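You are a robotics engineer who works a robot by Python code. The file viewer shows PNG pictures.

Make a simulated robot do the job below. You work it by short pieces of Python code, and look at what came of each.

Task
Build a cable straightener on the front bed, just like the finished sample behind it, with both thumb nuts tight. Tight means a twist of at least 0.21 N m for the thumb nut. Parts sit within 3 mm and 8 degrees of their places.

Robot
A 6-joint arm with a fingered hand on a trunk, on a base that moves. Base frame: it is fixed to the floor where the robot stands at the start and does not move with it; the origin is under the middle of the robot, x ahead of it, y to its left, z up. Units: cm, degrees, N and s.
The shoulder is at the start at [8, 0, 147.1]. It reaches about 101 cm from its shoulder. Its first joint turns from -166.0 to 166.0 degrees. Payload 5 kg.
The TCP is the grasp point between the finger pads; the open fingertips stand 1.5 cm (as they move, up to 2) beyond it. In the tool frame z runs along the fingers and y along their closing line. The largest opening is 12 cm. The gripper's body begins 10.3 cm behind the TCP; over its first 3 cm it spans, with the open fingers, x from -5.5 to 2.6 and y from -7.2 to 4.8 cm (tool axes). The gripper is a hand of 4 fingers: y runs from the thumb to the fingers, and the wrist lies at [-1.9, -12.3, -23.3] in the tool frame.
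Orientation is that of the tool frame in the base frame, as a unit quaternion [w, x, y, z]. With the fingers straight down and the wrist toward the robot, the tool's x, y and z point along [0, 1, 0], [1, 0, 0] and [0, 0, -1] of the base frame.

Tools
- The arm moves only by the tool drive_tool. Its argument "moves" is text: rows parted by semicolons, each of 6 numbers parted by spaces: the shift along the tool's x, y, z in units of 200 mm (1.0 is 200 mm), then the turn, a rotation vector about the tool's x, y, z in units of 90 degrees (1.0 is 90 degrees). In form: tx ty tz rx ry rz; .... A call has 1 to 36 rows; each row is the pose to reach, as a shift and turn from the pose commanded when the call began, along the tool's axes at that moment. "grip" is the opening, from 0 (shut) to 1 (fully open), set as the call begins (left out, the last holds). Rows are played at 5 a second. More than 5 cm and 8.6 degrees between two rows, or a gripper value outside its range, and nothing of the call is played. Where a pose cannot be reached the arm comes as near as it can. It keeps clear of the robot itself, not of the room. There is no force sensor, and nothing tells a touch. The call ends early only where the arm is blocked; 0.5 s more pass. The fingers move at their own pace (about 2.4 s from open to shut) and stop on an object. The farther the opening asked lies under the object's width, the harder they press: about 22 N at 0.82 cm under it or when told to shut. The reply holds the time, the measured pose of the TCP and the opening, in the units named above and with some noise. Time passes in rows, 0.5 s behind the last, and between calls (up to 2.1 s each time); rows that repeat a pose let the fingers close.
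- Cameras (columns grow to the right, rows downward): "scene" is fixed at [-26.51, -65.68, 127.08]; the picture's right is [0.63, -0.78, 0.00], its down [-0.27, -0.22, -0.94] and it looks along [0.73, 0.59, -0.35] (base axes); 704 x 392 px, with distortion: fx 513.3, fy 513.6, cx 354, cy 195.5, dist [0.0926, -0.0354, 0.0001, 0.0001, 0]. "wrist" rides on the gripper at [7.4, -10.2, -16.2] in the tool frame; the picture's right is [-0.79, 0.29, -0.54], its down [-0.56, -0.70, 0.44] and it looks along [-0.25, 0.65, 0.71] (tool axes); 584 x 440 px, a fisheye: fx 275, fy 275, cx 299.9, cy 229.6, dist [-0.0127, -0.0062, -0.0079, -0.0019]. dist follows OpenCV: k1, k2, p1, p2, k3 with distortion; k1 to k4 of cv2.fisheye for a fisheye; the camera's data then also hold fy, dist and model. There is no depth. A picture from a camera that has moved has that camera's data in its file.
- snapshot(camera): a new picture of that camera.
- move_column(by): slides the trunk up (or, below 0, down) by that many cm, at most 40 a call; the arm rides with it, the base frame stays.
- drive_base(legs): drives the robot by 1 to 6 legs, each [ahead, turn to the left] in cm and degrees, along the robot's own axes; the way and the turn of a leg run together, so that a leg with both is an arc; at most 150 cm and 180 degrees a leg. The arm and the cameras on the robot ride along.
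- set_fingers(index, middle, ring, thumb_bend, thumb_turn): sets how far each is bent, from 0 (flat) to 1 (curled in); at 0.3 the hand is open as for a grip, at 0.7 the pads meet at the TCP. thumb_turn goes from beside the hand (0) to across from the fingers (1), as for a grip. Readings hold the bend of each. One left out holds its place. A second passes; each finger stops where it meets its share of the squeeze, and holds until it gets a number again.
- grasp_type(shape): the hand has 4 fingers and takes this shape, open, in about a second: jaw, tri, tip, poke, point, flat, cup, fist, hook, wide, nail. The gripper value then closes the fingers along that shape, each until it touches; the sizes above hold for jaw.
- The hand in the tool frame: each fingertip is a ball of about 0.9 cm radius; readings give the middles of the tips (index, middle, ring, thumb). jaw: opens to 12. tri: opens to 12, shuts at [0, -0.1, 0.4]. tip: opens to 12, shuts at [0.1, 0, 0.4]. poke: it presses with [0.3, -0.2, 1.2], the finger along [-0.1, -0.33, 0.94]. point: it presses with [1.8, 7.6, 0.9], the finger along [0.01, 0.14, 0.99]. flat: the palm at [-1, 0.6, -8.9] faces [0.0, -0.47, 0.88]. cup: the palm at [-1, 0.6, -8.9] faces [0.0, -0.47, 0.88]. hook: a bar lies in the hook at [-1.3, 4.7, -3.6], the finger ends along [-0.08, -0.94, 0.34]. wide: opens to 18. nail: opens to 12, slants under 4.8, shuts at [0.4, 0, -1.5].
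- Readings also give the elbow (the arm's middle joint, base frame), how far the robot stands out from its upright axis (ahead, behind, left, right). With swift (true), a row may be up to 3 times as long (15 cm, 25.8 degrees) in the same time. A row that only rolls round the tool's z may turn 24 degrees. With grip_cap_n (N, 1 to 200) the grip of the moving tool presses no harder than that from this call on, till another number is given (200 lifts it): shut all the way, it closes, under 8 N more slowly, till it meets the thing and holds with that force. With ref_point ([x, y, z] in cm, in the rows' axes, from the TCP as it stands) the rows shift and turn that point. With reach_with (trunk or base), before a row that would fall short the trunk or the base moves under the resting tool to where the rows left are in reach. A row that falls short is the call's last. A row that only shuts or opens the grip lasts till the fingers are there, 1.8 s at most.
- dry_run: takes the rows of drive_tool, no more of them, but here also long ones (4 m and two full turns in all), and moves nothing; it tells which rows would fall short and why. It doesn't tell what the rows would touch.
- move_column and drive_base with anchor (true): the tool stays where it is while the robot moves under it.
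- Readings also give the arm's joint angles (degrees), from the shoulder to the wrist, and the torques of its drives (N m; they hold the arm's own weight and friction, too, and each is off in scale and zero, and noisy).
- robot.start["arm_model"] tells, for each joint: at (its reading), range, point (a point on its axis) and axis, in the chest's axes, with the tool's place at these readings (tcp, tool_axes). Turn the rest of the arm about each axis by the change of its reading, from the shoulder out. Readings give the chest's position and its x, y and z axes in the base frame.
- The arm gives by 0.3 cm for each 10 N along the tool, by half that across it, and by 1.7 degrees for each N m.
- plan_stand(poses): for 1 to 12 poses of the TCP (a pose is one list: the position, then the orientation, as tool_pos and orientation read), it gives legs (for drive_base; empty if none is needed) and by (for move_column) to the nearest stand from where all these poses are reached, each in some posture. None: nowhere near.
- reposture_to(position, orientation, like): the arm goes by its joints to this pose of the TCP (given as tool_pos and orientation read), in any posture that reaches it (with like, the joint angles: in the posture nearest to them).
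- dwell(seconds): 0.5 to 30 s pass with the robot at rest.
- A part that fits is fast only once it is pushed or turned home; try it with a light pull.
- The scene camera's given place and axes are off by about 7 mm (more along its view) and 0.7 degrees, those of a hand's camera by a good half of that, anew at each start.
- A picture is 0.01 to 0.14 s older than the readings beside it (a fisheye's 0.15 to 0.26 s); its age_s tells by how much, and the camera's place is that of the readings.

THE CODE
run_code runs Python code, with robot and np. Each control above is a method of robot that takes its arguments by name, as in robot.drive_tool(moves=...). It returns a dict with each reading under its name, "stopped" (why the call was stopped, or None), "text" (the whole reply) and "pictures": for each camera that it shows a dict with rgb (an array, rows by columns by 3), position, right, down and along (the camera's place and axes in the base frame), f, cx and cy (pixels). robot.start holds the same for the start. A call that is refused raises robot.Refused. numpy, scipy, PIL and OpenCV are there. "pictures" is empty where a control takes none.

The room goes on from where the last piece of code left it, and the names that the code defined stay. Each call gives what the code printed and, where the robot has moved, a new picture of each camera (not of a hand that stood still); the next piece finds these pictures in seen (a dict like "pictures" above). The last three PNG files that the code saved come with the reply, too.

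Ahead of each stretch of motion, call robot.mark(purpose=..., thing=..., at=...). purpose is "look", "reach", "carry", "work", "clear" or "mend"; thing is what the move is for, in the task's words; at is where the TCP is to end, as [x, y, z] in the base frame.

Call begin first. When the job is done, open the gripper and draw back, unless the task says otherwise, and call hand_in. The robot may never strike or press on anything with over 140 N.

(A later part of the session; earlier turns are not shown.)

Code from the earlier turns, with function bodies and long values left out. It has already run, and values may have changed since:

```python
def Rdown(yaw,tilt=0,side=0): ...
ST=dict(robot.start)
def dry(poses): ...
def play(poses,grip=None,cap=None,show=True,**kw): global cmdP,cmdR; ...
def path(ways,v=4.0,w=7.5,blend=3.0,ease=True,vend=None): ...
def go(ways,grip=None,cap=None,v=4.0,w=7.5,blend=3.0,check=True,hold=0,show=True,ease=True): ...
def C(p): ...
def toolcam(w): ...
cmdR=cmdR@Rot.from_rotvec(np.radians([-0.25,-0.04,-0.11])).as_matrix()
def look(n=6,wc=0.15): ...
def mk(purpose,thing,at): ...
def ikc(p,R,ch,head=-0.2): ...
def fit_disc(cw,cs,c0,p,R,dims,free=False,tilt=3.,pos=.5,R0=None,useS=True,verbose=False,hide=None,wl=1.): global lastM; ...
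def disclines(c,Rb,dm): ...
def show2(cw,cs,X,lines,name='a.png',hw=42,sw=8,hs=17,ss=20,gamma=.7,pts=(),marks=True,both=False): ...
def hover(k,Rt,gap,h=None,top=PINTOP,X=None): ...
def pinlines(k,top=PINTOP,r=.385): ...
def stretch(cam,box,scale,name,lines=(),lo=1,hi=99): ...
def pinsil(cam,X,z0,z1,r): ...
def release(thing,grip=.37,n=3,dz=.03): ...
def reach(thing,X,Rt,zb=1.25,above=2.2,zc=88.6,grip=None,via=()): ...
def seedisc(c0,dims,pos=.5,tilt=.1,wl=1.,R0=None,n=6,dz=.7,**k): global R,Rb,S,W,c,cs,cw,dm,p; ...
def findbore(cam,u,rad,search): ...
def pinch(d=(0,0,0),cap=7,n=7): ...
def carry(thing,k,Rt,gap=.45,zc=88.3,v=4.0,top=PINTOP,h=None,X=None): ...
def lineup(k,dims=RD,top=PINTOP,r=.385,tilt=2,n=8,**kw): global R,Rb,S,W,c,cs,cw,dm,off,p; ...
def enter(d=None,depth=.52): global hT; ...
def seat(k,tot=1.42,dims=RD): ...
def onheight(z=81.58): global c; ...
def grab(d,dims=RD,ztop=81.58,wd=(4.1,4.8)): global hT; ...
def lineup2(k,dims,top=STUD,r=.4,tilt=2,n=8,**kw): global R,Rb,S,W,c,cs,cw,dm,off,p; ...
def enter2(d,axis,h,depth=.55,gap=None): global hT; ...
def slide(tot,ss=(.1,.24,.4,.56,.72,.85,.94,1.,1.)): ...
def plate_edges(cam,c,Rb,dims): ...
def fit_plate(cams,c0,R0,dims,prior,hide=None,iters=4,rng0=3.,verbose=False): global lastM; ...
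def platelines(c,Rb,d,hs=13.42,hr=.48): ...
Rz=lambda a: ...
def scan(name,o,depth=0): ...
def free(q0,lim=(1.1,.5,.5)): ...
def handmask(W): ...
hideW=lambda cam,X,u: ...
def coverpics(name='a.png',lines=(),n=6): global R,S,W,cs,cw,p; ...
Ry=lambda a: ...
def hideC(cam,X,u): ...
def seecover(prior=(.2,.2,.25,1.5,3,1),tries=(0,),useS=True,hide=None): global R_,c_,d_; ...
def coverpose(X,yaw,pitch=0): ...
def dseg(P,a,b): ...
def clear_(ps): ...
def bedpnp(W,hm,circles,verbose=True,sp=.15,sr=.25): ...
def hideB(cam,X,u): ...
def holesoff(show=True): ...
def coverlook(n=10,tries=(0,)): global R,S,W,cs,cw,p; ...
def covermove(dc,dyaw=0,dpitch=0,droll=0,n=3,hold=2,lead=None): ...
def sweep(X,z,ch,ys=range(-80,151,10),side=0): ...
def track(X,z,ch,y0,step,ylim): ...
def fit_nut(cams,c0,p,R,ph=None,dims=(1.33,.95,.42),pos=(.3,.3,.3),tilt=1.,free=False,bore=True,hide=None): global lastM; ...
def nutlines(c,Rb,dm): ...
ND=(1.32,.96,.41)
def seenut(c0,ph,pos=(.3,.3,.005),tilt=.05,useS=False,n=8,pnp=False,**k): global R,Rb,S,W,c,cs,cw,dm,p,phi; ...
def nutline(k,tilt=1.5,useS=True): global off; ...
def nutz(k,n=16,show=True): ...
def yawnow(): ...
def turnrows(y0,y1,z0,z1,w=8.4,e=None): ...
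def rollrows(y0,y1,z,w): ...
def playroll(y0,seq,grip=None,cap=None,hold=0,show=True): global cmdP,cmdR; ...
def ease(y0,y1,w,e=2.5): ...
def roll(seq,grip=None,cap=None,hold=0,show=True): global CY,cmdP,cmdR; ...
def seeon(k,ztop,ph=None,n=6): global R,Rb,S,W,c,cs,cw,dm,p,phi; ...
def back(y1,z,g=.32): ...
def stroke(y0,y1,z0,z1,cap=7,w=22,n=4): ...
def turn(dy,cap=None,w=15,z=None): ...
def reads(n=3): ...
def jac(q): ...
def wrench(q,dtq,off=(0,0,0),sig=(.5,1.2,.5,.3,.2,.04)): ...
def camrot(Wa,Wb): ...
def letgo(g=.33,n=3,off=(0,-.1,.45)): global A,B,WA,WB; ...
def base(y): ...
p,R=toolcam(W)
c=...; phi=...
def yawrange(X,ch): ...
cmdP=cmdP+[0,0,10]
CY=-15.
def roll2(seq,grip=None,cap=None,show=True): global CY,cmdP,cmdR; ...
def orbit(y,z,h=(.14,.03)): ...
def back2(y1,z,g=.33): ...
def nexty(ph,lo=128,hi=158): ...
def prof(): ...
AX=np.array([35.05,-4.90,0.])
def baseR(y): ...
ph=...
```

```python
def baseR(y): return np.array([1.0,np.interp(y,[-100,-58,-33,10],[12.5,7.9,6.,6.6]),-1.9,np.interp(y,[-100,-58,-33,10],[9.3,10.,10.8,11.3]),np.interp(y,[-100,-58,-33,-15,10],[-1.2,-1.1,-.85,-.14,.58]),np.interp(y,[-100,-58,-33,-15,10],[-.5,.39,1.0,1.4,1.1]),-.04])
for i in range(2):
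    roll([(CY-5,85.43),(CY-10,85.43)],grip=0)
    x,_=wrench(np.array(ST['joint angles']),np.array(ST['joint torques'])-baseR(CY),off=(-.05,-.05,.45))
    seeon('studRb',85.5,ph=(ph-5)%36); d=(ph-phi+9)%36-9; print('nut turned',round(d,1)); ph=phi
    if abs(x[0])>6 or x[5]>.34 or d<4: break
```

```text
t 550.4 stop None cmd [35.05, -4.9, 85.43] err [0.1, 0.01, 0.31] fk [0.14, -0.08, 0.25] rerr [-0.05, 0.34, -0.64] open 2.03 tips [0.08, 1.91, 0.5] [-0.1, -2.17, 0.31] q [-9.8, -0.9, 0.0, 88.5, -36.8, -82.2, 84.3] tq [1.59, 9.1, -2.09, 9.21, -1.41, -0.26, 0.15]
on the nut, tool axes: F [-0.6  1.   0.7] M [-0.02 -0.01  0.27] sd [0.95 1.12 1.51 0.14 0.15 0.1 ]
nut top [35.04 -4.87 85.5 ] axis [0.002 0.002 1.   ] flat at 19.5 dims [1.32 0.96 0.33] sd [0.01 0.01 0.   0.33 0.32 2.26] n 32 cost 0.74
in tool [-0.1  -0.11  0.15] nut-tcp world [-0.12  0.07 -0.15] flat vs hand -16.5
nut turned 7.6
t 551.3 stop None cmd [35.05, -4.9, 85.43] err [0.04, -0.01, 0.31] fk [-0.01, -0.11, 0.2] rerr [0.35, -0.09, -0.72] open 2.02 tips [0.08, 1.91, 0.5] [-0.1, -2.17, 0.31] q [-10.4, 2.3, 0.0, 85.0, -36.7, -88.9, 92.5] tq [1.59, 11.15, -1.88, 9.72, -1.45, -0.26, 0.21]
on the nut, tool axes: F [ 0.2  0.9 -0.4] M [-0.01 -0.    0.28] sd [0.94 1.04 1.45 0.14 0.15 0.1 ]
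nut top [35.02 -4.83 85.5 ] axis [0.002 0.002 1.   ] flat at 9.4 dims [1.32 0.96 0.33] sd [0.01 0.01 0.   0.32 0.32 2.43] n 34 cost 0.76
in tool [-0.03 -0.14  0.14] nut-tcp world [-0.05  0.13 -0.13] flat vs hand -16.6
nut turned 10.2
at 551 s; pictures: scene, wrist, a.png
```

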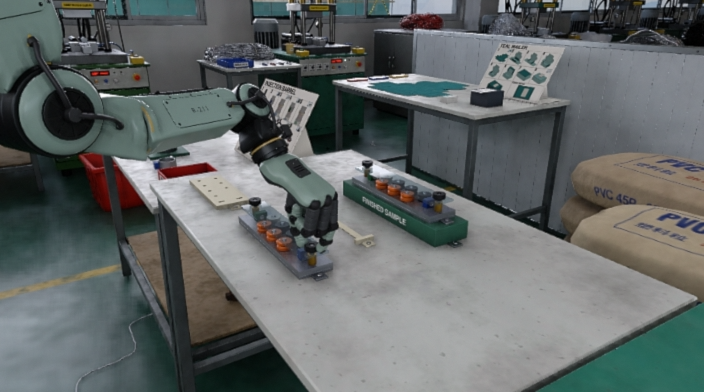

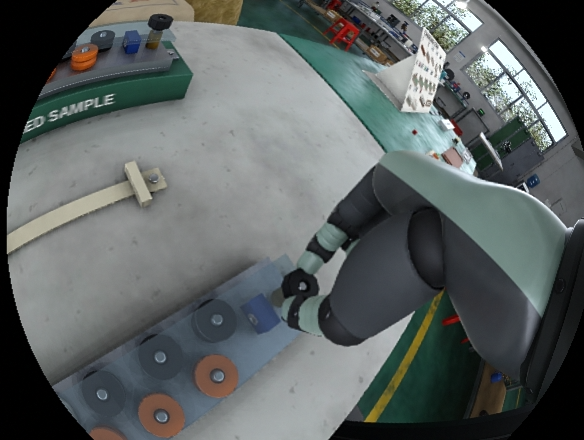

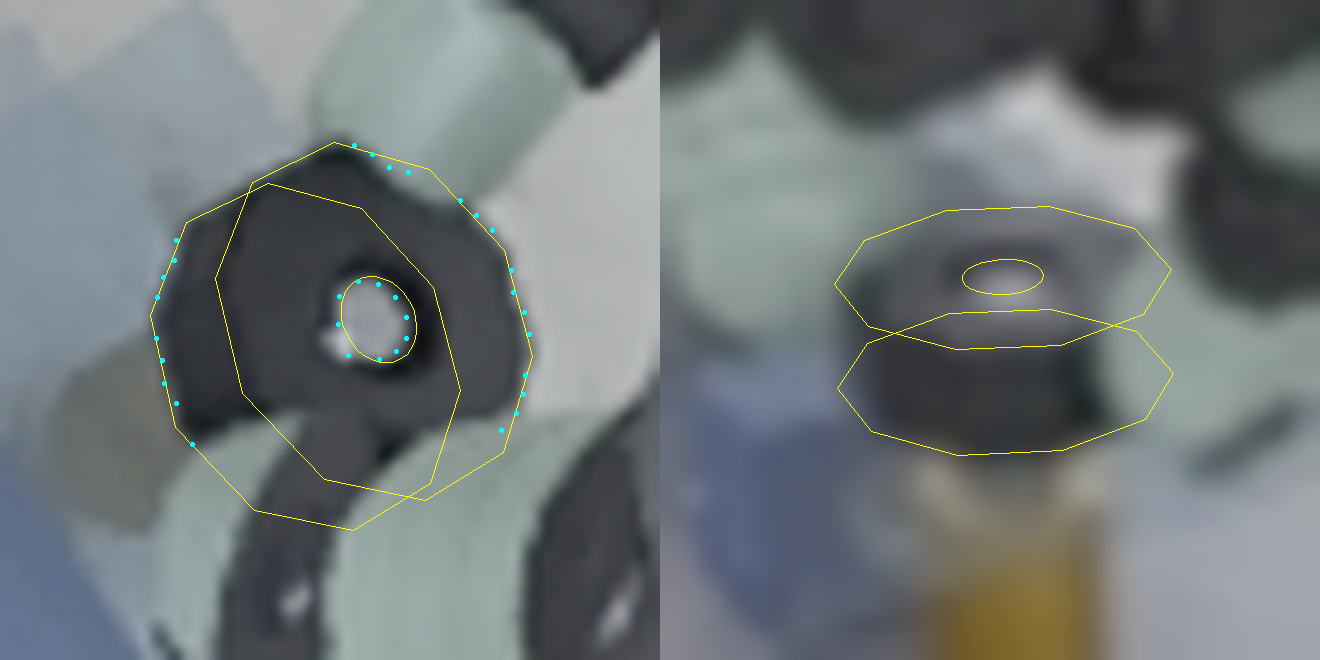

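```python
for i in range(2):
    roll([(CY-6,85.43),(CY-12,85.43)],grip=0)
    x,_=wrench(np.array(ST['joint angles']),np.array(ST['joint torques'])-baseR(CY),off=(-.05,-.05,.45))
    seeon('studRb',85.5,ph=(ph-7)%36); d=(ph-phi+9)%36-9; print('nut turned',round(d,1)); ph=phi
    if abs(x[0])>6 or x[5]>.36 or d<4: break
```

```text
t 552.0 stop None cmd [35.05, -4.9, 85.43] err [0.03, 0.01, 0.3] fk [0.02, -0.11, 0.23] rerr [0.01, 0.23, -0.68] open 2.02 tips [0.08, 1.91, 0.5] [-0.1, -2.17, 0.31] q [-10.7, 5.8, 0.0, 80.7, -36.0, -95.1, 103.3] tq [0.31, 11.43, -1.67, 8.97, -0.72, -0.71, 0.15]
on the nut, tool axes: F [-1.1 -2.   0.4] M [-0.03  0.01  0.33] sd [0.93 0.97 1.42 0.14 0.15 0.1 ]
nut top [35.07 -4.81 85.5 ] axis [0.002 0.001 1.   ] flat at 35.0 dims [1.33 0.96 0.34] sd [0.01 0.02 0.   0.31 0.33 2.48] n 33 cost 0.81
in tool [-0.02 -0.12  0.15] nut-tcp world [-0.01  0.12 -0.15] flat vs hand -15.0
nut turned 10.4
t 552.8 stop None cmd [35.05, -4.9, 85.43] err [0.26, -0.06, 0.41] fk [0.24, -0.09, 0.25] rerr [0.36, 0.07, -0.49] open 2.02 tips [0.08, 1.91, 0.5] [0.75, -1.76, 0.35] q [-9.9, 10.0, 0.0, 75.5, -33.5, -100.9, 113.3] tq [0.66, 9.65, -2.1, 8.23, -0.4, -1.84, -0.11]
on the nut, tool axes: F [-5.3 -0.8 -0.6] M [ 0.02 -0.01  0.23] sd [0.91 0.93 1.39 0.14 0.14 0.1 ]
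nut top [35.02 -4.82 85.5 ] axis [0.004 0.001 1.   ] flat at 32.6 dims [1.32 0.96 0.33] sd [0.01 0.02 0.   0.31 0.43 2.32] n 32 cost 0.86
in tool [-0.27 -0.06  0.18] nut-tcp world [-0.24  0.13 -0.18] flat vs hand -5.4
nut turned 2.4
at 553 s; pictures: scene, wrist, a.png
```

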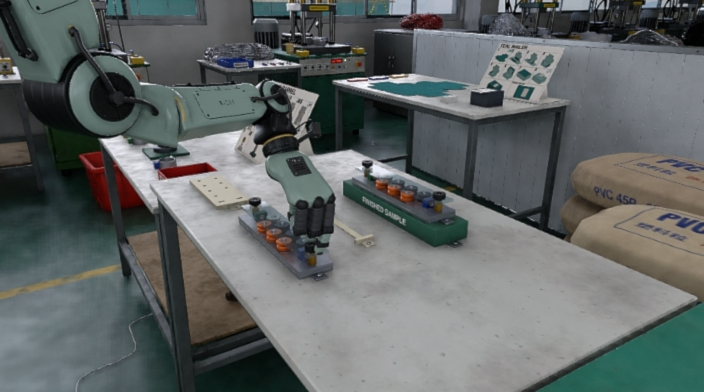

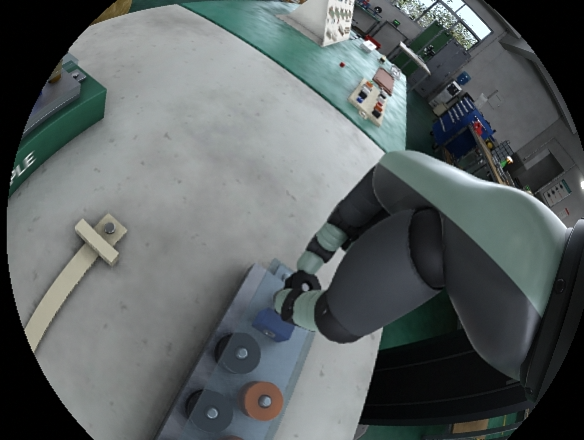

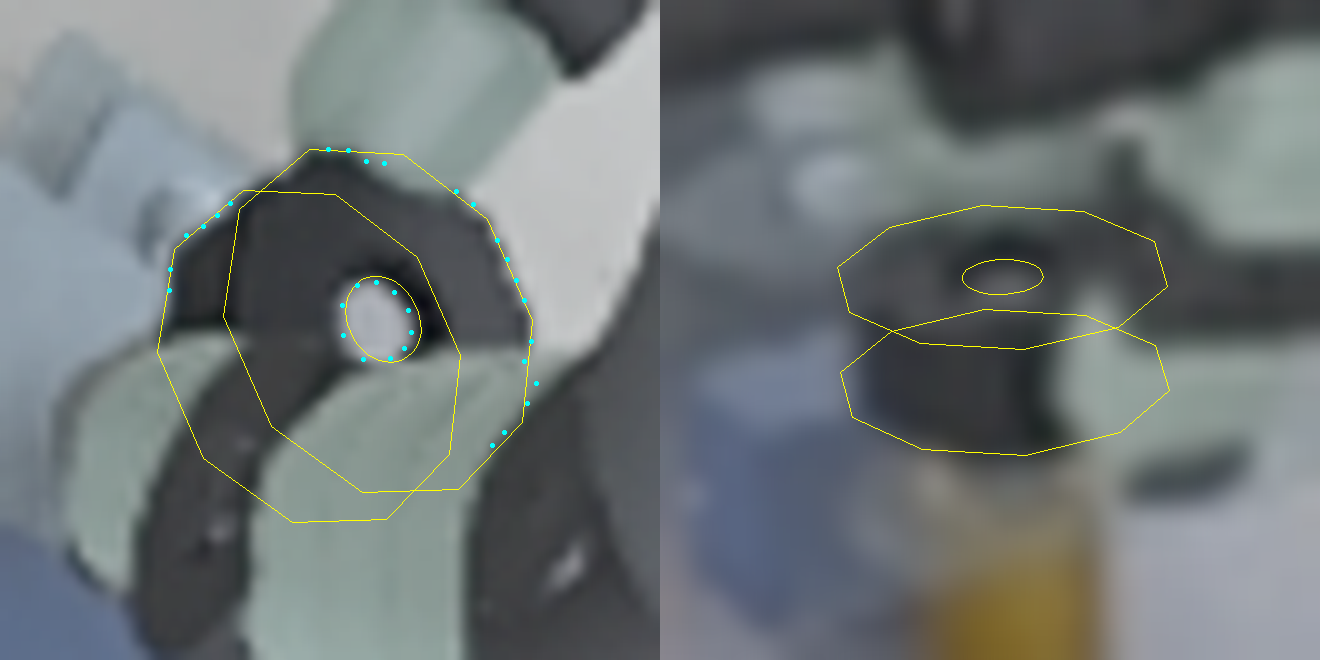

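```python
mk('work','thumb nut',np.r_[AX[:2],85.43])
roll([(CY,85.43)]*3,grip=.31)
B0=reads(1); print('free',B0['tq'].mean(0), 'assumed',baseR(CY).round(2))
seeon('studRb',85.5,ph=33); ph=phi
```

```text
t 554.5 stop None cmd [35.05, -4.9, 85.43] err [0.01, 0.03, 0.33] fk [0.04, 0.13, 0.31] rerr [0.32, -0.16, -0.26] open 3.91 tips [0.12, 2.75, 0.5] [0.09, -2.86, 0.27] q [-9.9, 10.0, 0.0, 75.5, -33.3, -101.1, 113.4] tq [0.6, 13.29, -1.88, 9.29, -1.48, -0.44, 0.02]
free [ 0.785 13.31  -1.89   9.46  -1.47  -0.435 -0.005] assumed [ 1.   12.5  -1.9   9.3  -1.2  -0.5  -0.04]
nut top [35.09 -4.75 85.5 ] axis [0.003 0.001 1.   ] flat at 31.1 dims [1.33 0.96 0.33] sd [0.01 0.01 0.   0.31 0.33 1.52] n 45 cost 0.47
in tool [-0.   -0.1   0.18] nut-tcp world [ 0.02  0.09 -0.18] flat vs hand -6.9
at 555 s; pictures: scene, wrist, a.png
```

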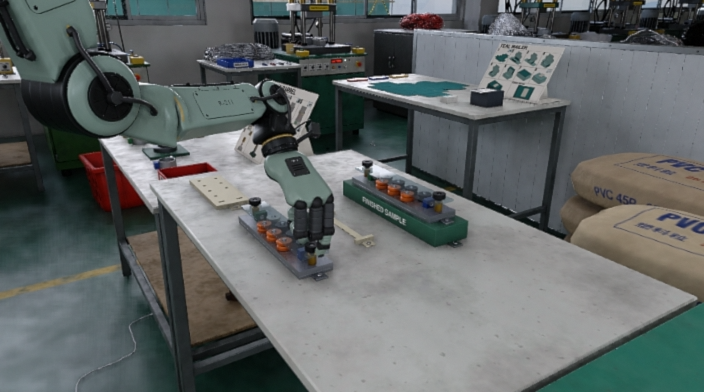

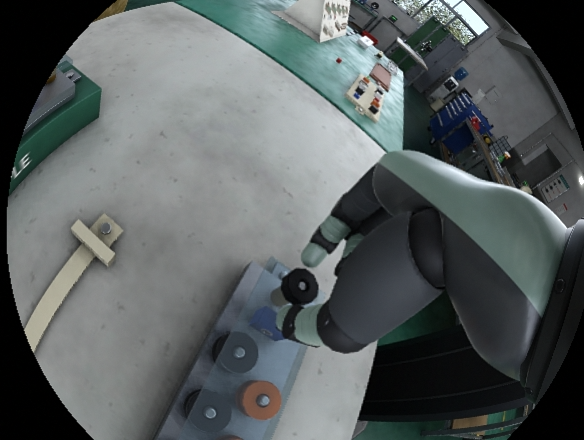

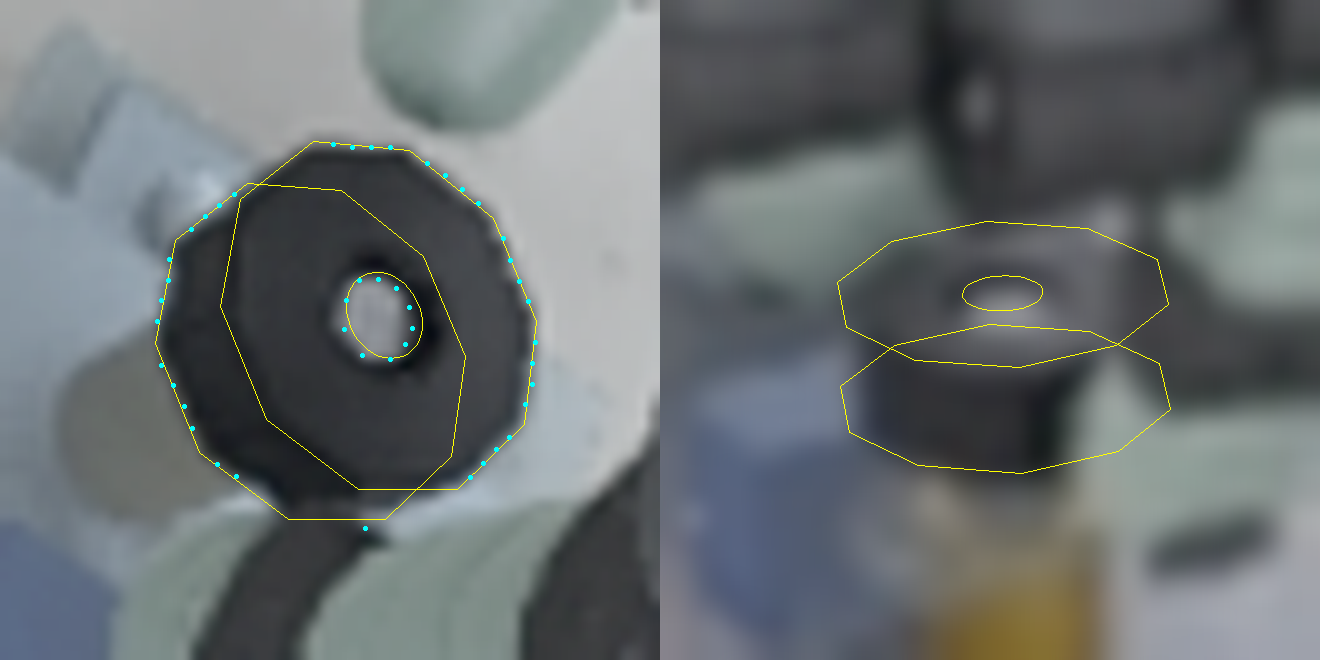

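```python
def baseR(y): return np.array([.9,np.interp(y,[-159,-106],[17.8,13.3]),-1.9,np.interp(y,[-159,-106],[8.4,9.45]),np.interp(y,[-159,-106],[-.75,-1.47]),np.interp(y,[-159,-106],[-1.1,-.44]),-.02])
roll([(CY,85.40)]*3+[(CY-5,85.40),(CY-11,85.40),(CY-16,85.40)],grip=0,cap=20)
for i in range(3):
    x,_=wrench(np.array(ST['joint angles']),np.array(ST['joint torques'])-baseR(CY),off=(-.05,-.05,.45))
    seeon('studRb',85.5,ph=(ph-3)%36); d=(ph-phi+9)%36-9; print('nut turned',round(d,1)); ph=phi
    if abs(x[0])>7 or x[5]>.33 or i==2: break
    roll([(CY-4,85.40),(CY-7,85.40)],grip=0)
```

```text
t 557.4 stop None cmd [35.05, -4.9, 85.4] err [-0.03, 0.06, 0.3] fk [0.15, 0.04, 0.3] rerr [0.44, -0.13, -0.31] open 2.39 tips [0.23, 1.78, 0.41] [-0.28, -2.12, 0.28] q [-8.1, 14.9, 0.0, 68.7, -28.7, -106.6, 126.6] tq [1.6, 12.65, -2.13, 8.43, -1.27, -1.24, -0.08]
on the nut, tool axes: F [-1.4  2.1  0.2] M [ 0.02 -0.02 -0.02] sd [0.89 0.9  1.36 0.14 0.14 0.11]
nut top [35.05 -4.75 85.5 ] axis [0.003 0.    1.   ] flat at 32.7 dims [1.33 0.96 0.34] sd [0.01 0.01 0.   0.3  0.36 1.91] n 35 cost 0.59
in tool [-0.11 -0.08  0.14] nut-tcp world [-0.05  0.12 -0.14] flat vs hand 10.7
nut turned -1.6
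t 558.3 stop None cmd [35.05, -4.9, 85.4] err [-0.14, 0.1, 0.22] fk [-0.03, 0.09, 0.32] rerr [-0.04, -0.11, -0.46] open 2.28 tips [0.23, 1.78, 0.41] [-0.43, -1.96, 0.16] q [-7.3, 17.2, 0.0, 65.1, -26.4, -108.7, 132.8] tq [0.64, 14.68, -1.95, 8.35, -0.9, -1.1, -0.05]
on the nut, tool axes: F [-1.6  0.3  0.2] M [-0.01 -0.    0.05] sd [0.89 0.89 1.34 0.15 0.14 0.11]
nut top [34.98 -4.71 85.5 ] axis [0.003 0.    1.   ] flat at 34.0 dims [1.33 0.96 0.34] sd [0.01 0.01 0.   0.3  0.36 2.12] n 31 cost 0.6
in tool [-0.08 -0.08  0.15] nut-tcp world [-0.01  0.11 -0.15] flat vs hand -17.0
nut turned -1.3
t 559.4 stop None cmd [35.05, -4.9, 85.4] err [-0.15, 0.12, 0.24] fk [-0.1, 0.2, 0.31] rerr [0.17, -0.2, -0.46] open 2.15 tips [0.28, 1.83, 0.49] [-0.33, -2.0, 0.3] q [-6.2, 19.1, 0.0, 62.3, -23.4, -110.3, 138.7] tq [0.86, 16.17, -1.69, 8.8, -1.14, -0.93, 0.19]
on the nut, tool axes: F [-0.1 -0.2 -0.3] M [-0.02  0.03  0.24] sd [0.89 0.88 1.33 0.15 0.14 0.11]
nut top [35.06 -4.71 85.5 ] axis [ 0.002 -0.     1.   ] flat at 31.6 dims [1.33 0.96 0.33] sd [0.01 0.02 0.   0.3  0.33 2.45] n 32 cost 0.76
in tool [ 0.04 -0.12  0.14] nut-tcp world [ 0.11  0.05 -0.14] flat vs hand -12.4
nut turned 2.4
at 559 s; pictures: scene, wrist, a.png
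```

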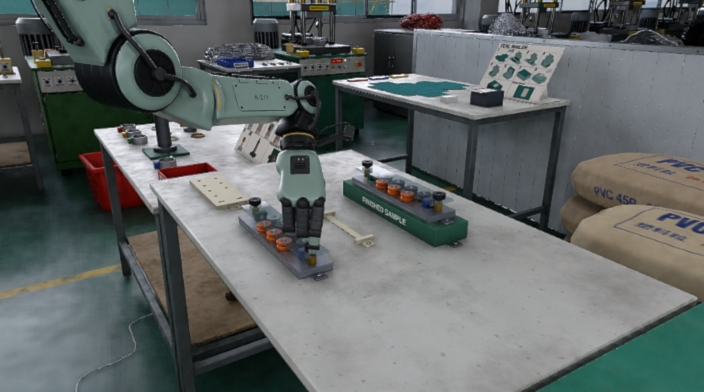

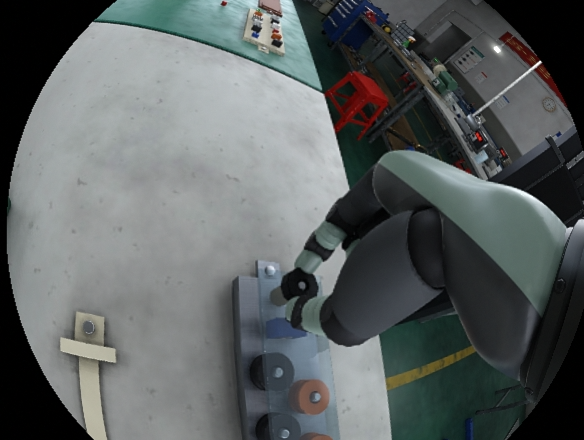

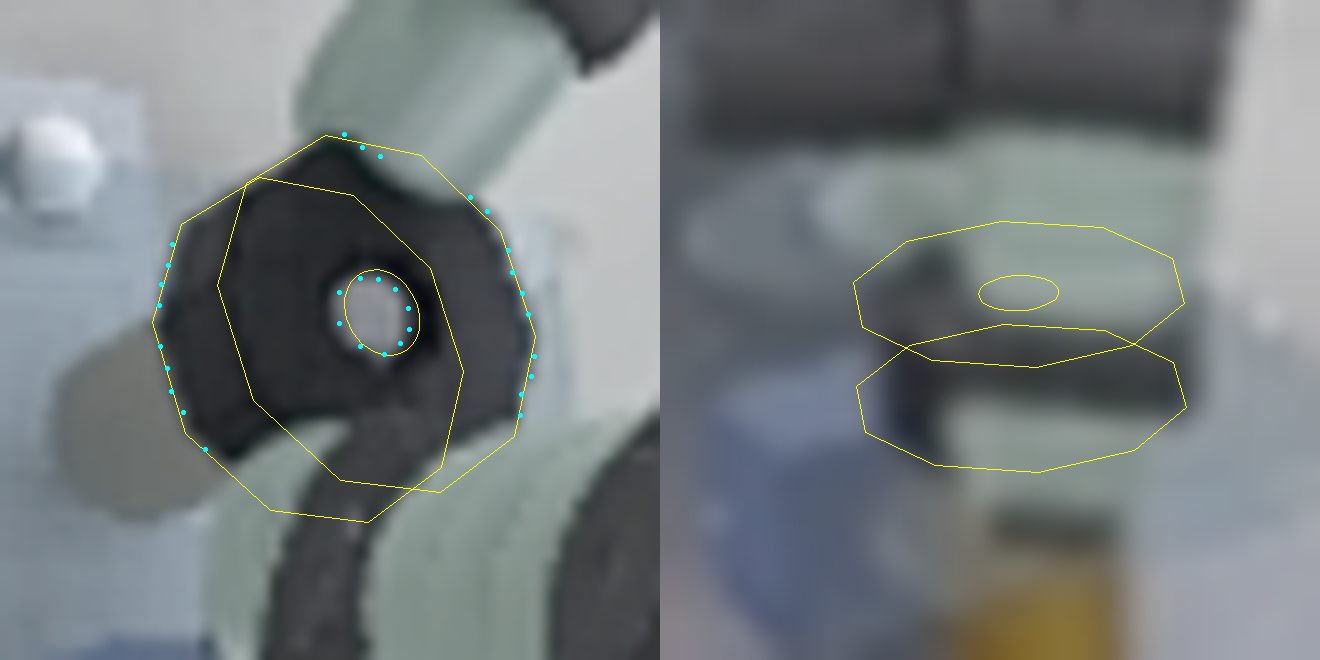

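```python
roll([(CY-4,85.40),(CY-7,85.40)],grip=0)
x,_=wrench(np.array(ST['joint angles']),np.array(ST['joint torques'])-baseR(CY),off=(.05,-.1,.45))
seeon('studRb',85.5,ph=(ph-3)%36); d=(ph-phi+9)%36-9; print('nut turned',round(d,1)); ph=phi
off_=tuple((R.T@(c-p))[:2])+(.45,)
mk('clear','thumb nut',cmdP+[0,0,10])
letgo(off=off_,n=2,g=.34)
seeon('studRb',85.5,ph=ph)
```

```text
t 560.1 stop None cmd [35.05, -4.9, 85.4] err [-0.14, 0.15, 0.24] fk [-0.07, 0.18, 0.3] rerr [0.05, -0.15, -0.95] open 2.15 tips [0.28, 1.83, 0.49] [-0.18, -2.0, 0.3] q [-5.1, 20.9, 0.0, 59.5, -20.6, -111.4, 144.6] tq [1.14, 16.39, -1.81, 8.35, -0.96, -1.0, 0.22]
on the nut, tool axes: F [-0.   0.2  0.6] M [-0.01  0.02  0.29] sd [0.89 0.87 1.32 0.15 0.14 0.11]
nut top [35.03 -4.76 85.5 ] axis [ 0.004 -0.003  1.   ] flat at 30.9 dims [1.32 0.96 0.32] sd [0.01 0.01 0.   0.36 0.42 1.97] n 38 cost 0.81
in tool [ 0.04 -0.06  0.14] nut-tcp world [ 0.08  0.01 -0.14] flat vs hand -6.1
nut turned 0.7
t 563.4 stop None cmd [35.05, -4.9, 85.4] err [-0.14, 0.13, 0.23] fk [-0.07, 0.16, 0.3] rerr [0.05, -0.15, -0.02] open 4.2 tips [0.06, 3.01, 0.47] [-0.04, -3.11, 0.3] q [-4.9, 21.1, 0.0, 59.2, -20.2, -111.5, 145.2] tq [1.05, 16.68, -2.24, 8.18, -1.02, -0.94, 0.0]
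[ 1.34 16.27 -1.69  8.24 -1.02 -0.99  0.24] [ 1.2  16.66 -2.06  8.56 -1.04 -1.    0.  ]
on the nut, tool axes: F [0. 0. 1.] M [-0.01  0.03  0.28] sd [0.89 0.87 1.32 0.15 0.14 0.11]
hand turned [0.037 0.015 0.924] TCP moved [0.029 0.011 0.027] n 203 res 0.1
nut top [35.04 -4.77 85.5 ] axis [ 0.003 -0.001  1.   ] flat at 31.7 dims [1.33 0.96 0.3 ] sd [0.01 0.01 0.   0.31 0.38 1.43] n 50 cost 0.54
in tool [ 0.03 -0.06  0.13] nut-tcp world [ 0.07  0.01 -0.13] flat vs hand -5.3
at 564 s; pictures: scene, wrist, a.png
```

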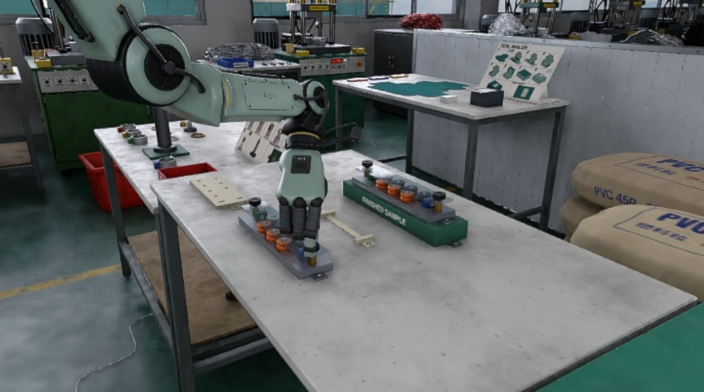

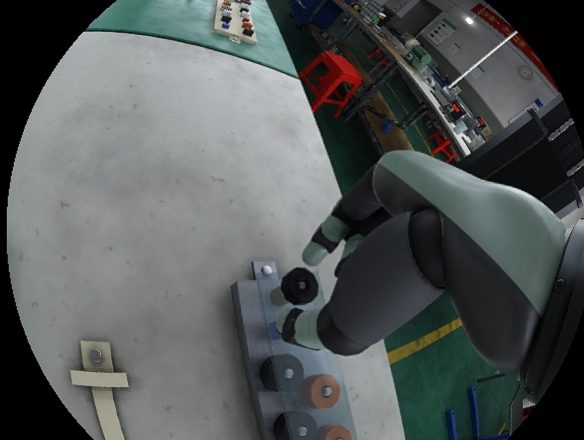

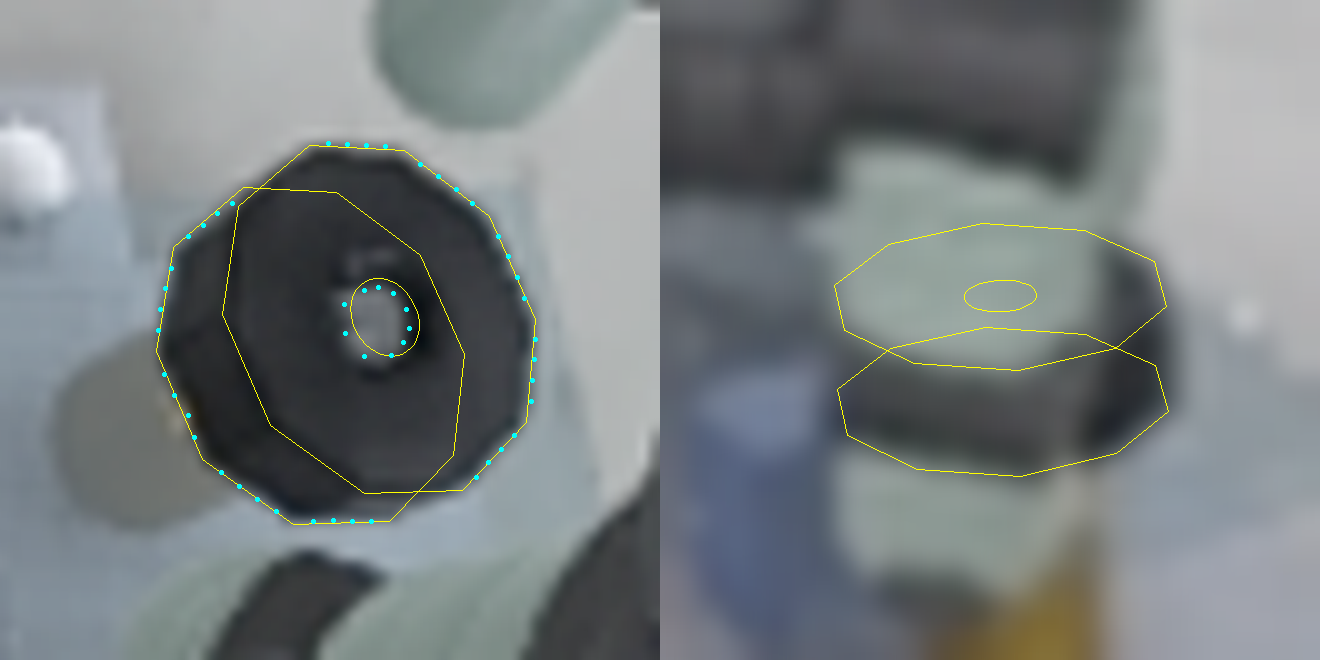

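```python
CH=np.array(ST['chest position']); print(CH)
print(yawrange(np.r_[43.5,20.5,85.6],CH))
for y in (39,3,-33,-60,-90,-110): print(y,ikc(np.r_[43.5,20.5,85.6],Rdown(y),CH))
W,S=look(10); cw=C(W); cs=C(S); p,R=toolcam(W)
c_,Rb_,dm_,ph_=fit_nut([cs],np.array([43.52,20.53,85.5]),p,R,ph=32.1,dims=ND,pos=(.05,.05,.2),tilt=.1)
```

```text
[-15.31   0.16 155.13]
[(115, [-10, 41, 0, 24, 36, -79, -117]), (-90, [-34, 42, 0, 22, -30, -87, 132])]
39 [-15, 9, 76, 18, -52, -31]
3 [-25, 7, 79, -16, -52, 28]
-33 [-33, 14, 70, -36, -70, 74]
-60 [-35, 24, 55, -37, -84, 101]
-90 [-34, 42, 22, -30, -87, 132]
-110 None
nut top [43.51 20.54 85.54] axis [-0. -0.  1.] flat at 32.8 dims [1.32 0.96 0.41] sd [ 0.05  0.05  0.04  0.1   0.1  10.61] n 16 cost 0.26
at 564 s; pictures: none, as the robot has not moved
```

```python
AX=np.array([43.47,20.50,0.]); Rt=Rdown(3)
mk('reach','thumb nut',np.r_[AX[:2],85.4])
ps=[(cmdP+[0,0,.8],cmdR),(cmdP+[0,0,2.0],cmdR)]
p0=cmdP.copy(); cmdP=ps[-1][0]
ps+=path([(np.r_[p0[:2]+[.2,.6],88.6],Rdown(-136)),(np.array([38.3,5.,89.]),Rdown(-62)),(np.r_[AX[:2],88.6],Rdown(-4)),(np.r_[AX[:2],87.2],Rt)],v=4,w=8.2,blend=2)+[(np.r_[AX[:2],87.2],Rt)]
cmdP=p0; print(len(ps)); d=dry(ps); print(d['text'][:300]); assert not d.get('would fall short')
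play(ps); CY=3.
seeon('studLb',85.5,ph=32.1)
```

```text
24
every row is in reach
fingertips at the last pose, as now bent (base frame): [[46.4, 20.7, 87.0], [43.0, 19.3, 93.1], [42.7, 17.2, 94.1], [40.3, 20.4, 87.3]]
t 569.5 stop None cmd [43.47, 20.5, 87.2] err [-0.07, 0.09, 0.39] fk [-0.12, 0.18, 0.41] rerr [0.23, 0.57, -0.08] open 4.23 tips [0.06, 3.01, 0.47] [-0.04, -3.11, 0.3] q [-25.1, 6.6, 0.0, 82.8, -15.2, -55.4, 26.8] tq [1.59, 13.27, -2.12, 11.05, -0.61, 1.32, -0.02]
nut top [43.49 20.47 85.5 ] axis [-0.001  0.002  1.   ] flat at 31.2 dims [1.32 0.96 0.33] sd [0.01 0.01 0.   0.32 0.3  1.65] n 45 cost 0.44
in tool [-0.16  0.11  2.01] nut-tcp world [ 0.11 -0.14 -2.01] flat vs hand -7.8
at 570 s; pictures: scene, wrist, a.png
```

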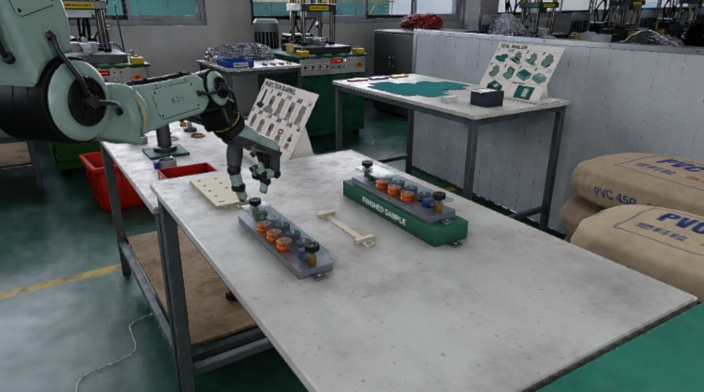

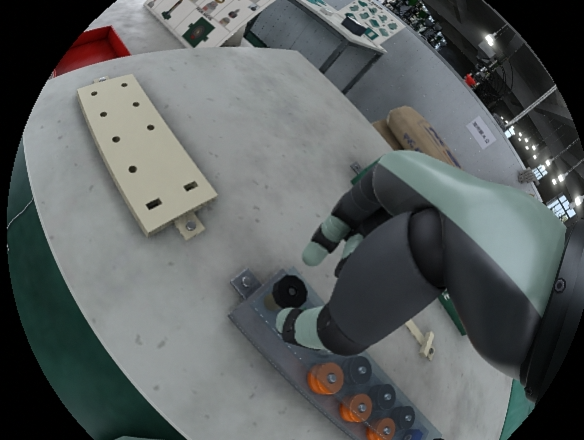

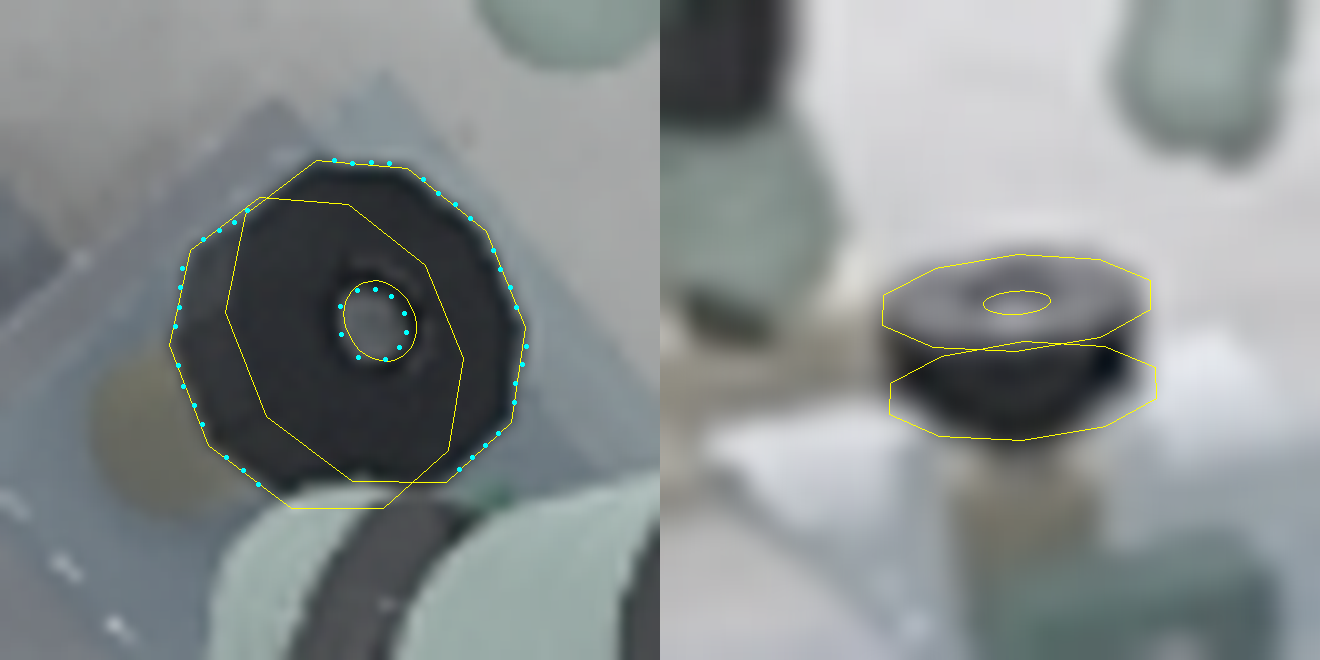

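```python
AX=np.array([43.58,20.40,0.])
go([(np.r_[AX[:2],85.35],Rdown(3))],v=.8,hold=1,grip=.31)
B0=dict(tq=np.array([ST['joint torques']]))
seeon('studLb',85.5,ph=31.5)
```

```text
t 570.6 stop None cmd [43.58, 20.4, 85.35] err [-0.1, 0.18, 0.34] fk [-0.1, 0.15, 0.49] rerr [0.23, 0.57, -0.08] open 3.82 tips [0.08, 2.82, 0.48] [0.03, -2.84, 0.39] q [-24.9, 7.1, 0.0, 79.2, -15.7, -52.4, 27.5] tq [1.19, 12.87, -2.01, 10.93, -0.69, 1.29, 0.04]
nut top [43.46 20.66 85.5 ] axis [-0.001  0.001  1.   ] flat at 31.1 dims [1.31 0.96 0.35] sd [0.01 0.01 0.01 0.29 0.3  1.54] n 47 cost 0.48
in tool [ 0.12 -0.04  0.22] nut-tcp world [-0.04  0.12 -0.22] flat vs hand -7.9
at 571 s; pictures: scene, wrist, a.png
```

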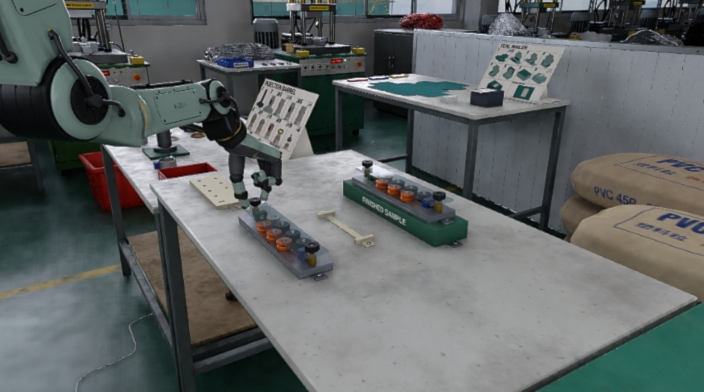

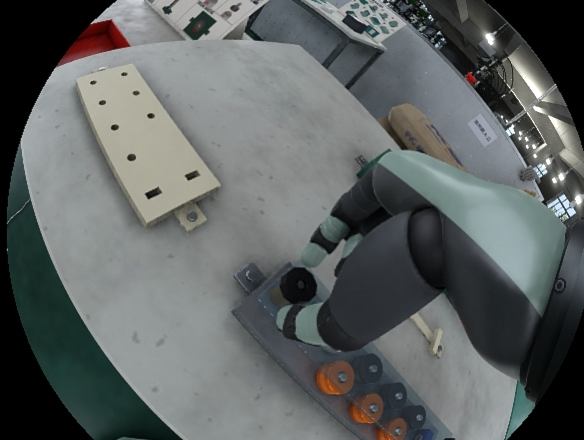

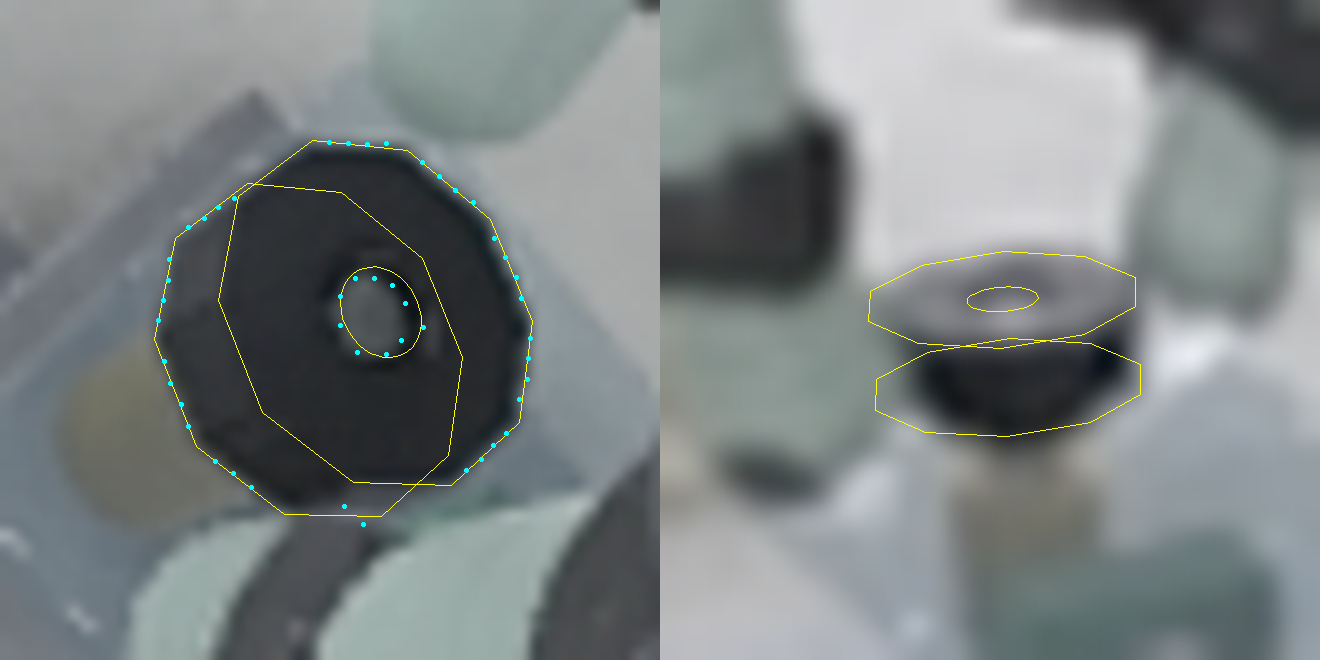

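```python
AX=np.array([43.56,20.48,0.]); ph=31.2; Z=85.30
def baseL(y): return np.array([1.3,np.interp(y,[-60,-33,3],[19,15.3,13.0]),-2.0,np.interp(y,[-60,3],[9.6,11.]),np.interp(y,[-60,-33,-18,3],[-1.35,-1.35,-1.12,-.65]),np.interp(y,[-60,-33,-18,3],[0.1,.8,1.1,1.3]),-.02])
mk('work','thumb nut',np.r_[AX[:2],Z])
roll([(CY,Z)]*4+[(CY-5,Z),(CY-12,Z),(CY-18,Z)],grip=0,cap=20)
for i in range(4):
    seeon('studLb',85.5,ph=(ph-3)%36); d=(ph-phi+9)%36-9; print('nut turned',round(d,1)); ph=phi
    x,_=wrench(np.array(ST['joint angles']),np.array(ST['joint torques'])-baseL(CY),off=tuple((R.T@(c-p))[:2])+(.45,))
    if abs(x[0])>7 or x[5]>.33 or i==3: break
    roll([(CY-4,Z),(CY-8,Z)],grip=0)
```

```text
t 573.3 stop None cmd [43.56, 20.48, 85.3] err [-0.03, 0.26, 0.36] fk [0.08, 0.36, 0.56] rerr [-0.1, 0.5, -0.62] open 1.91 tips [0.11, 1.92, 0.52] [-0.64, -1.9, 0.3] q [-29.8, 9.5, 0.0, 76.0, -28.5, -59.9, 52.9] tq [3.84, 11.32, -1.24, 9.58, -1.48, -0.26, -0.04]
nut top [43.56 20.52 85.5 ] axis [-0.001  0.002  1.   ] flat at 30.5 dims [1.33 0.96 0.34] sd [0.01 0.01 0.   0.32 0.3  1.81] n 38 cost 0.54
in tool [-0.24  0.01  0.21] nut-tcp world [-0.05 -0.23 -0.21] flat vs hand 9.5
nut turned 0.7
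on the nut, tool axes: F [-5.5 -1.2 -0.7] M [0.03 0.03 0.27] sd [0.91 1.37 1.7  0.15 0.15 0.1 ]
t 574.1 stop None cmd [43.56, 20.48, 85.3] err [-0.03, 0.25, 0.38] fk [0.07, 0.24, 0.55] rerr [0.26, 0.44, -0.83] open 1.84 tips [0.24, 1.88, 0.44] [-0.53, -1.98, 0.33] q [-31.4, 11.2, 0.0, 73.8, -32.0, -64.4, 62.2] tq [1.71, 12.51, -1.67, 10.0, -1.35, -0.37, 0.1]
nut top [43.5  20.57 85.5 ] axis [-0.001  0.002  1.   ] flat at 26.2 dims [1.33 0.96 0.35] sd [0.01 0.01 0.   0.32 0.31 2.01] n 32 cost 0.65
in tool [-0.16 -0.06  0.21] nut-tcp world [-0.12 -0.13 -0.21] flat vs hand 13.2
nut turned 4.3
on the nut, tool axes: F [-4.1 -4.  -3.3] M [-0.01 -0.01  0.42] sd [0.94 1.26 1.63 0.14 0.15 0.1 ]
at 574 s; pictures: scene, wrist, a.png
```

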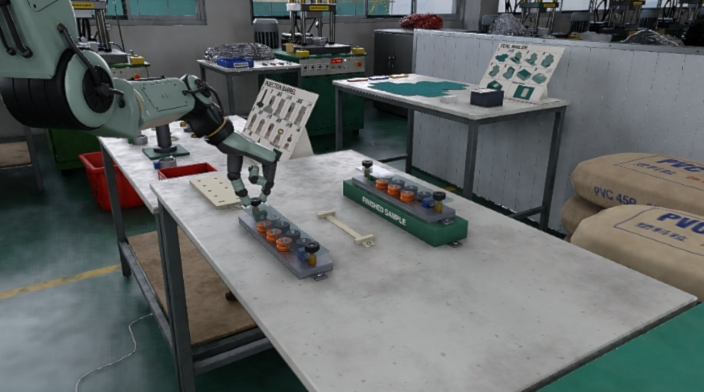

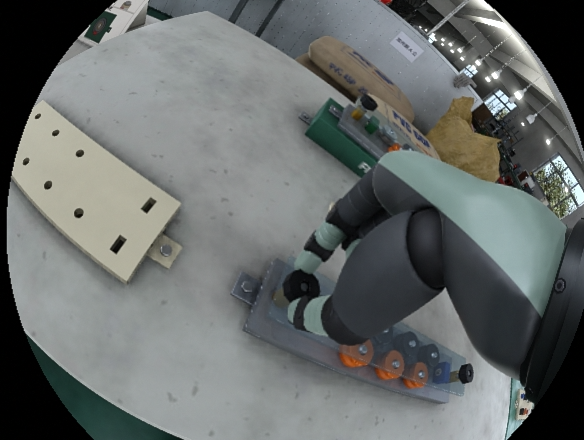

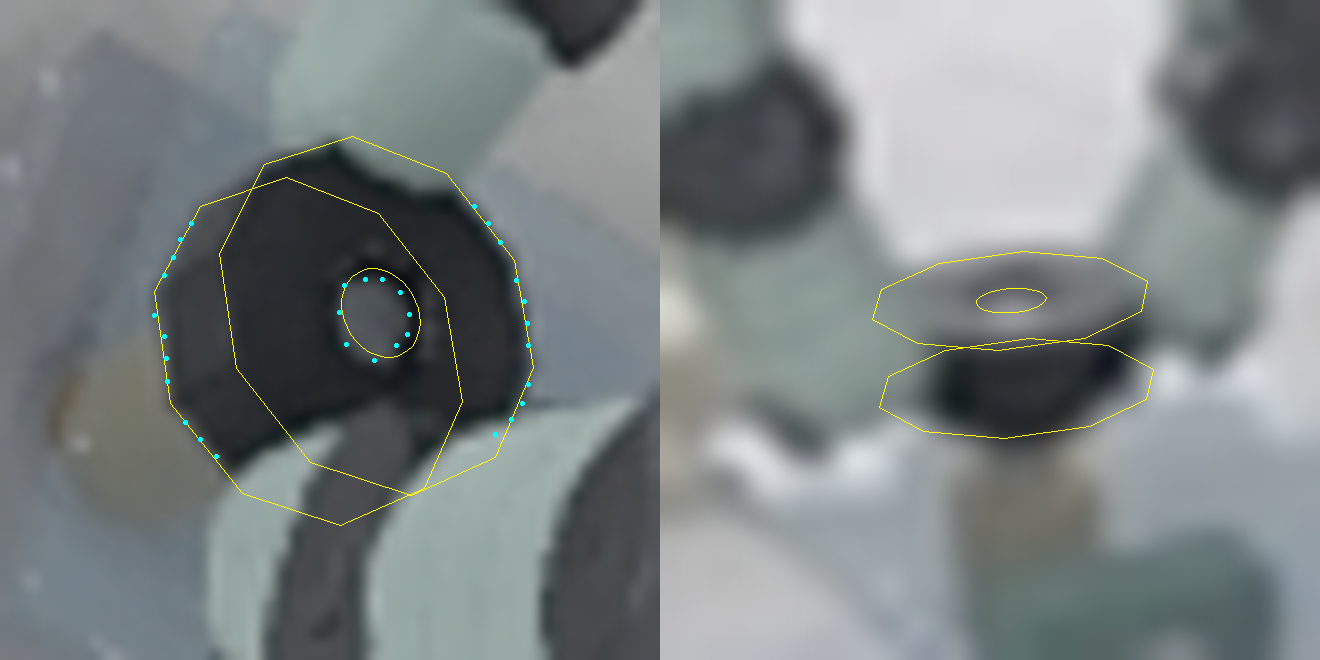

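```python
for i in range(2):
    roll([(CY-5,Z),(CY-9,Z)],grip=0)
    seeon('studLb',85.5,ph=(ph-5)%36); d=(ph-phi+9)%36-9; print('nut turned',round(d,1)); ph=phi
    off_=tuple((R.T@(c-p))[:2])+(.45,)
    x,_=wrench(np.array(ST['joint angles']),np.array(ST['joint torques'])-baseL(CY),off=off_)
    if abs(x[0])>6 or d<3 or (abs(x[0])<2.5 and x[5]>.3): break
```

```text
t 574.9 stop None cmd [43.56, 20.48, 85.3] err [0.03, 0.22, 0.44] fk [0.15, 0.0, 0.48] rerr [-0.08, 0.61, -0.82] open 1.83 tips [0.24, 1.88, 0.44] [-0.42, -2.01, 0.38] q [-33.0, 13.5, 0.0, 70.5, -35.1, -69.3, 72.4] tq [2.06, 13.46, -1.67, 9.3, -1.47, -0.67, 0.14]
nut top [43.55 20.5  85.5 ] axis [-0.001  0.004  1.   ] flat at 17.7 dims [1.32 0.96 0.33] sd [0.01 0.01 0.   0.4  0.3  2.3 ] n 33 cost 0.74
in tool [-0.11 -0.07  0.18] nut-tcp world [-0.11 -0.06 -0.18] flat vs hand 13.7
nut turned 8.5
on the nut, tool axes: F [-4.5 -2.5 -2.2] M [-0.01 -0.02  0.48] sd [0.96 1.13 1.57 0.14 0.15 0.1 ]
t 575.6 stop None cmd [43.56, 20.48, 85.3] err [0.01, 0.2, 0.43] fk [-0.04, 0.1, 0.48] rerr [-0.1, 0.21, -1.05] open 1.83 tips [0.24, 1.88, 0.44] [-0.32, -2.04, 0.4] q [-34.2, 16.2, 0.0, 66.8, -36.9, -74.5, 81.4] tq [1.84, 13.3, -1.69, 9.25, -1.4, -0.71, 0.12]
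nut top [43.48 20.63 85.5 ] axis [0.    0.003 1.   ] flat at 7.4 dims [1.32 0.96 0.34] sd [0.01 0.01 0.   0.37 0.3  1.76] n 38 cost 0.67
in tool [-0.03 -0.07  0.18] nut-tcp world [-0.07  0.02 -0.18] flat vs hand 12.4
nut turned 10.4
on the nut, tool axes: F [-4.2 -1.8 -1.5] M [-0.02  0.02  0.41] sd [0.98 1.02 1.51 0.14 0.15 0.1 ]
at 576 s; pictures: scene, wrist, a.png
```

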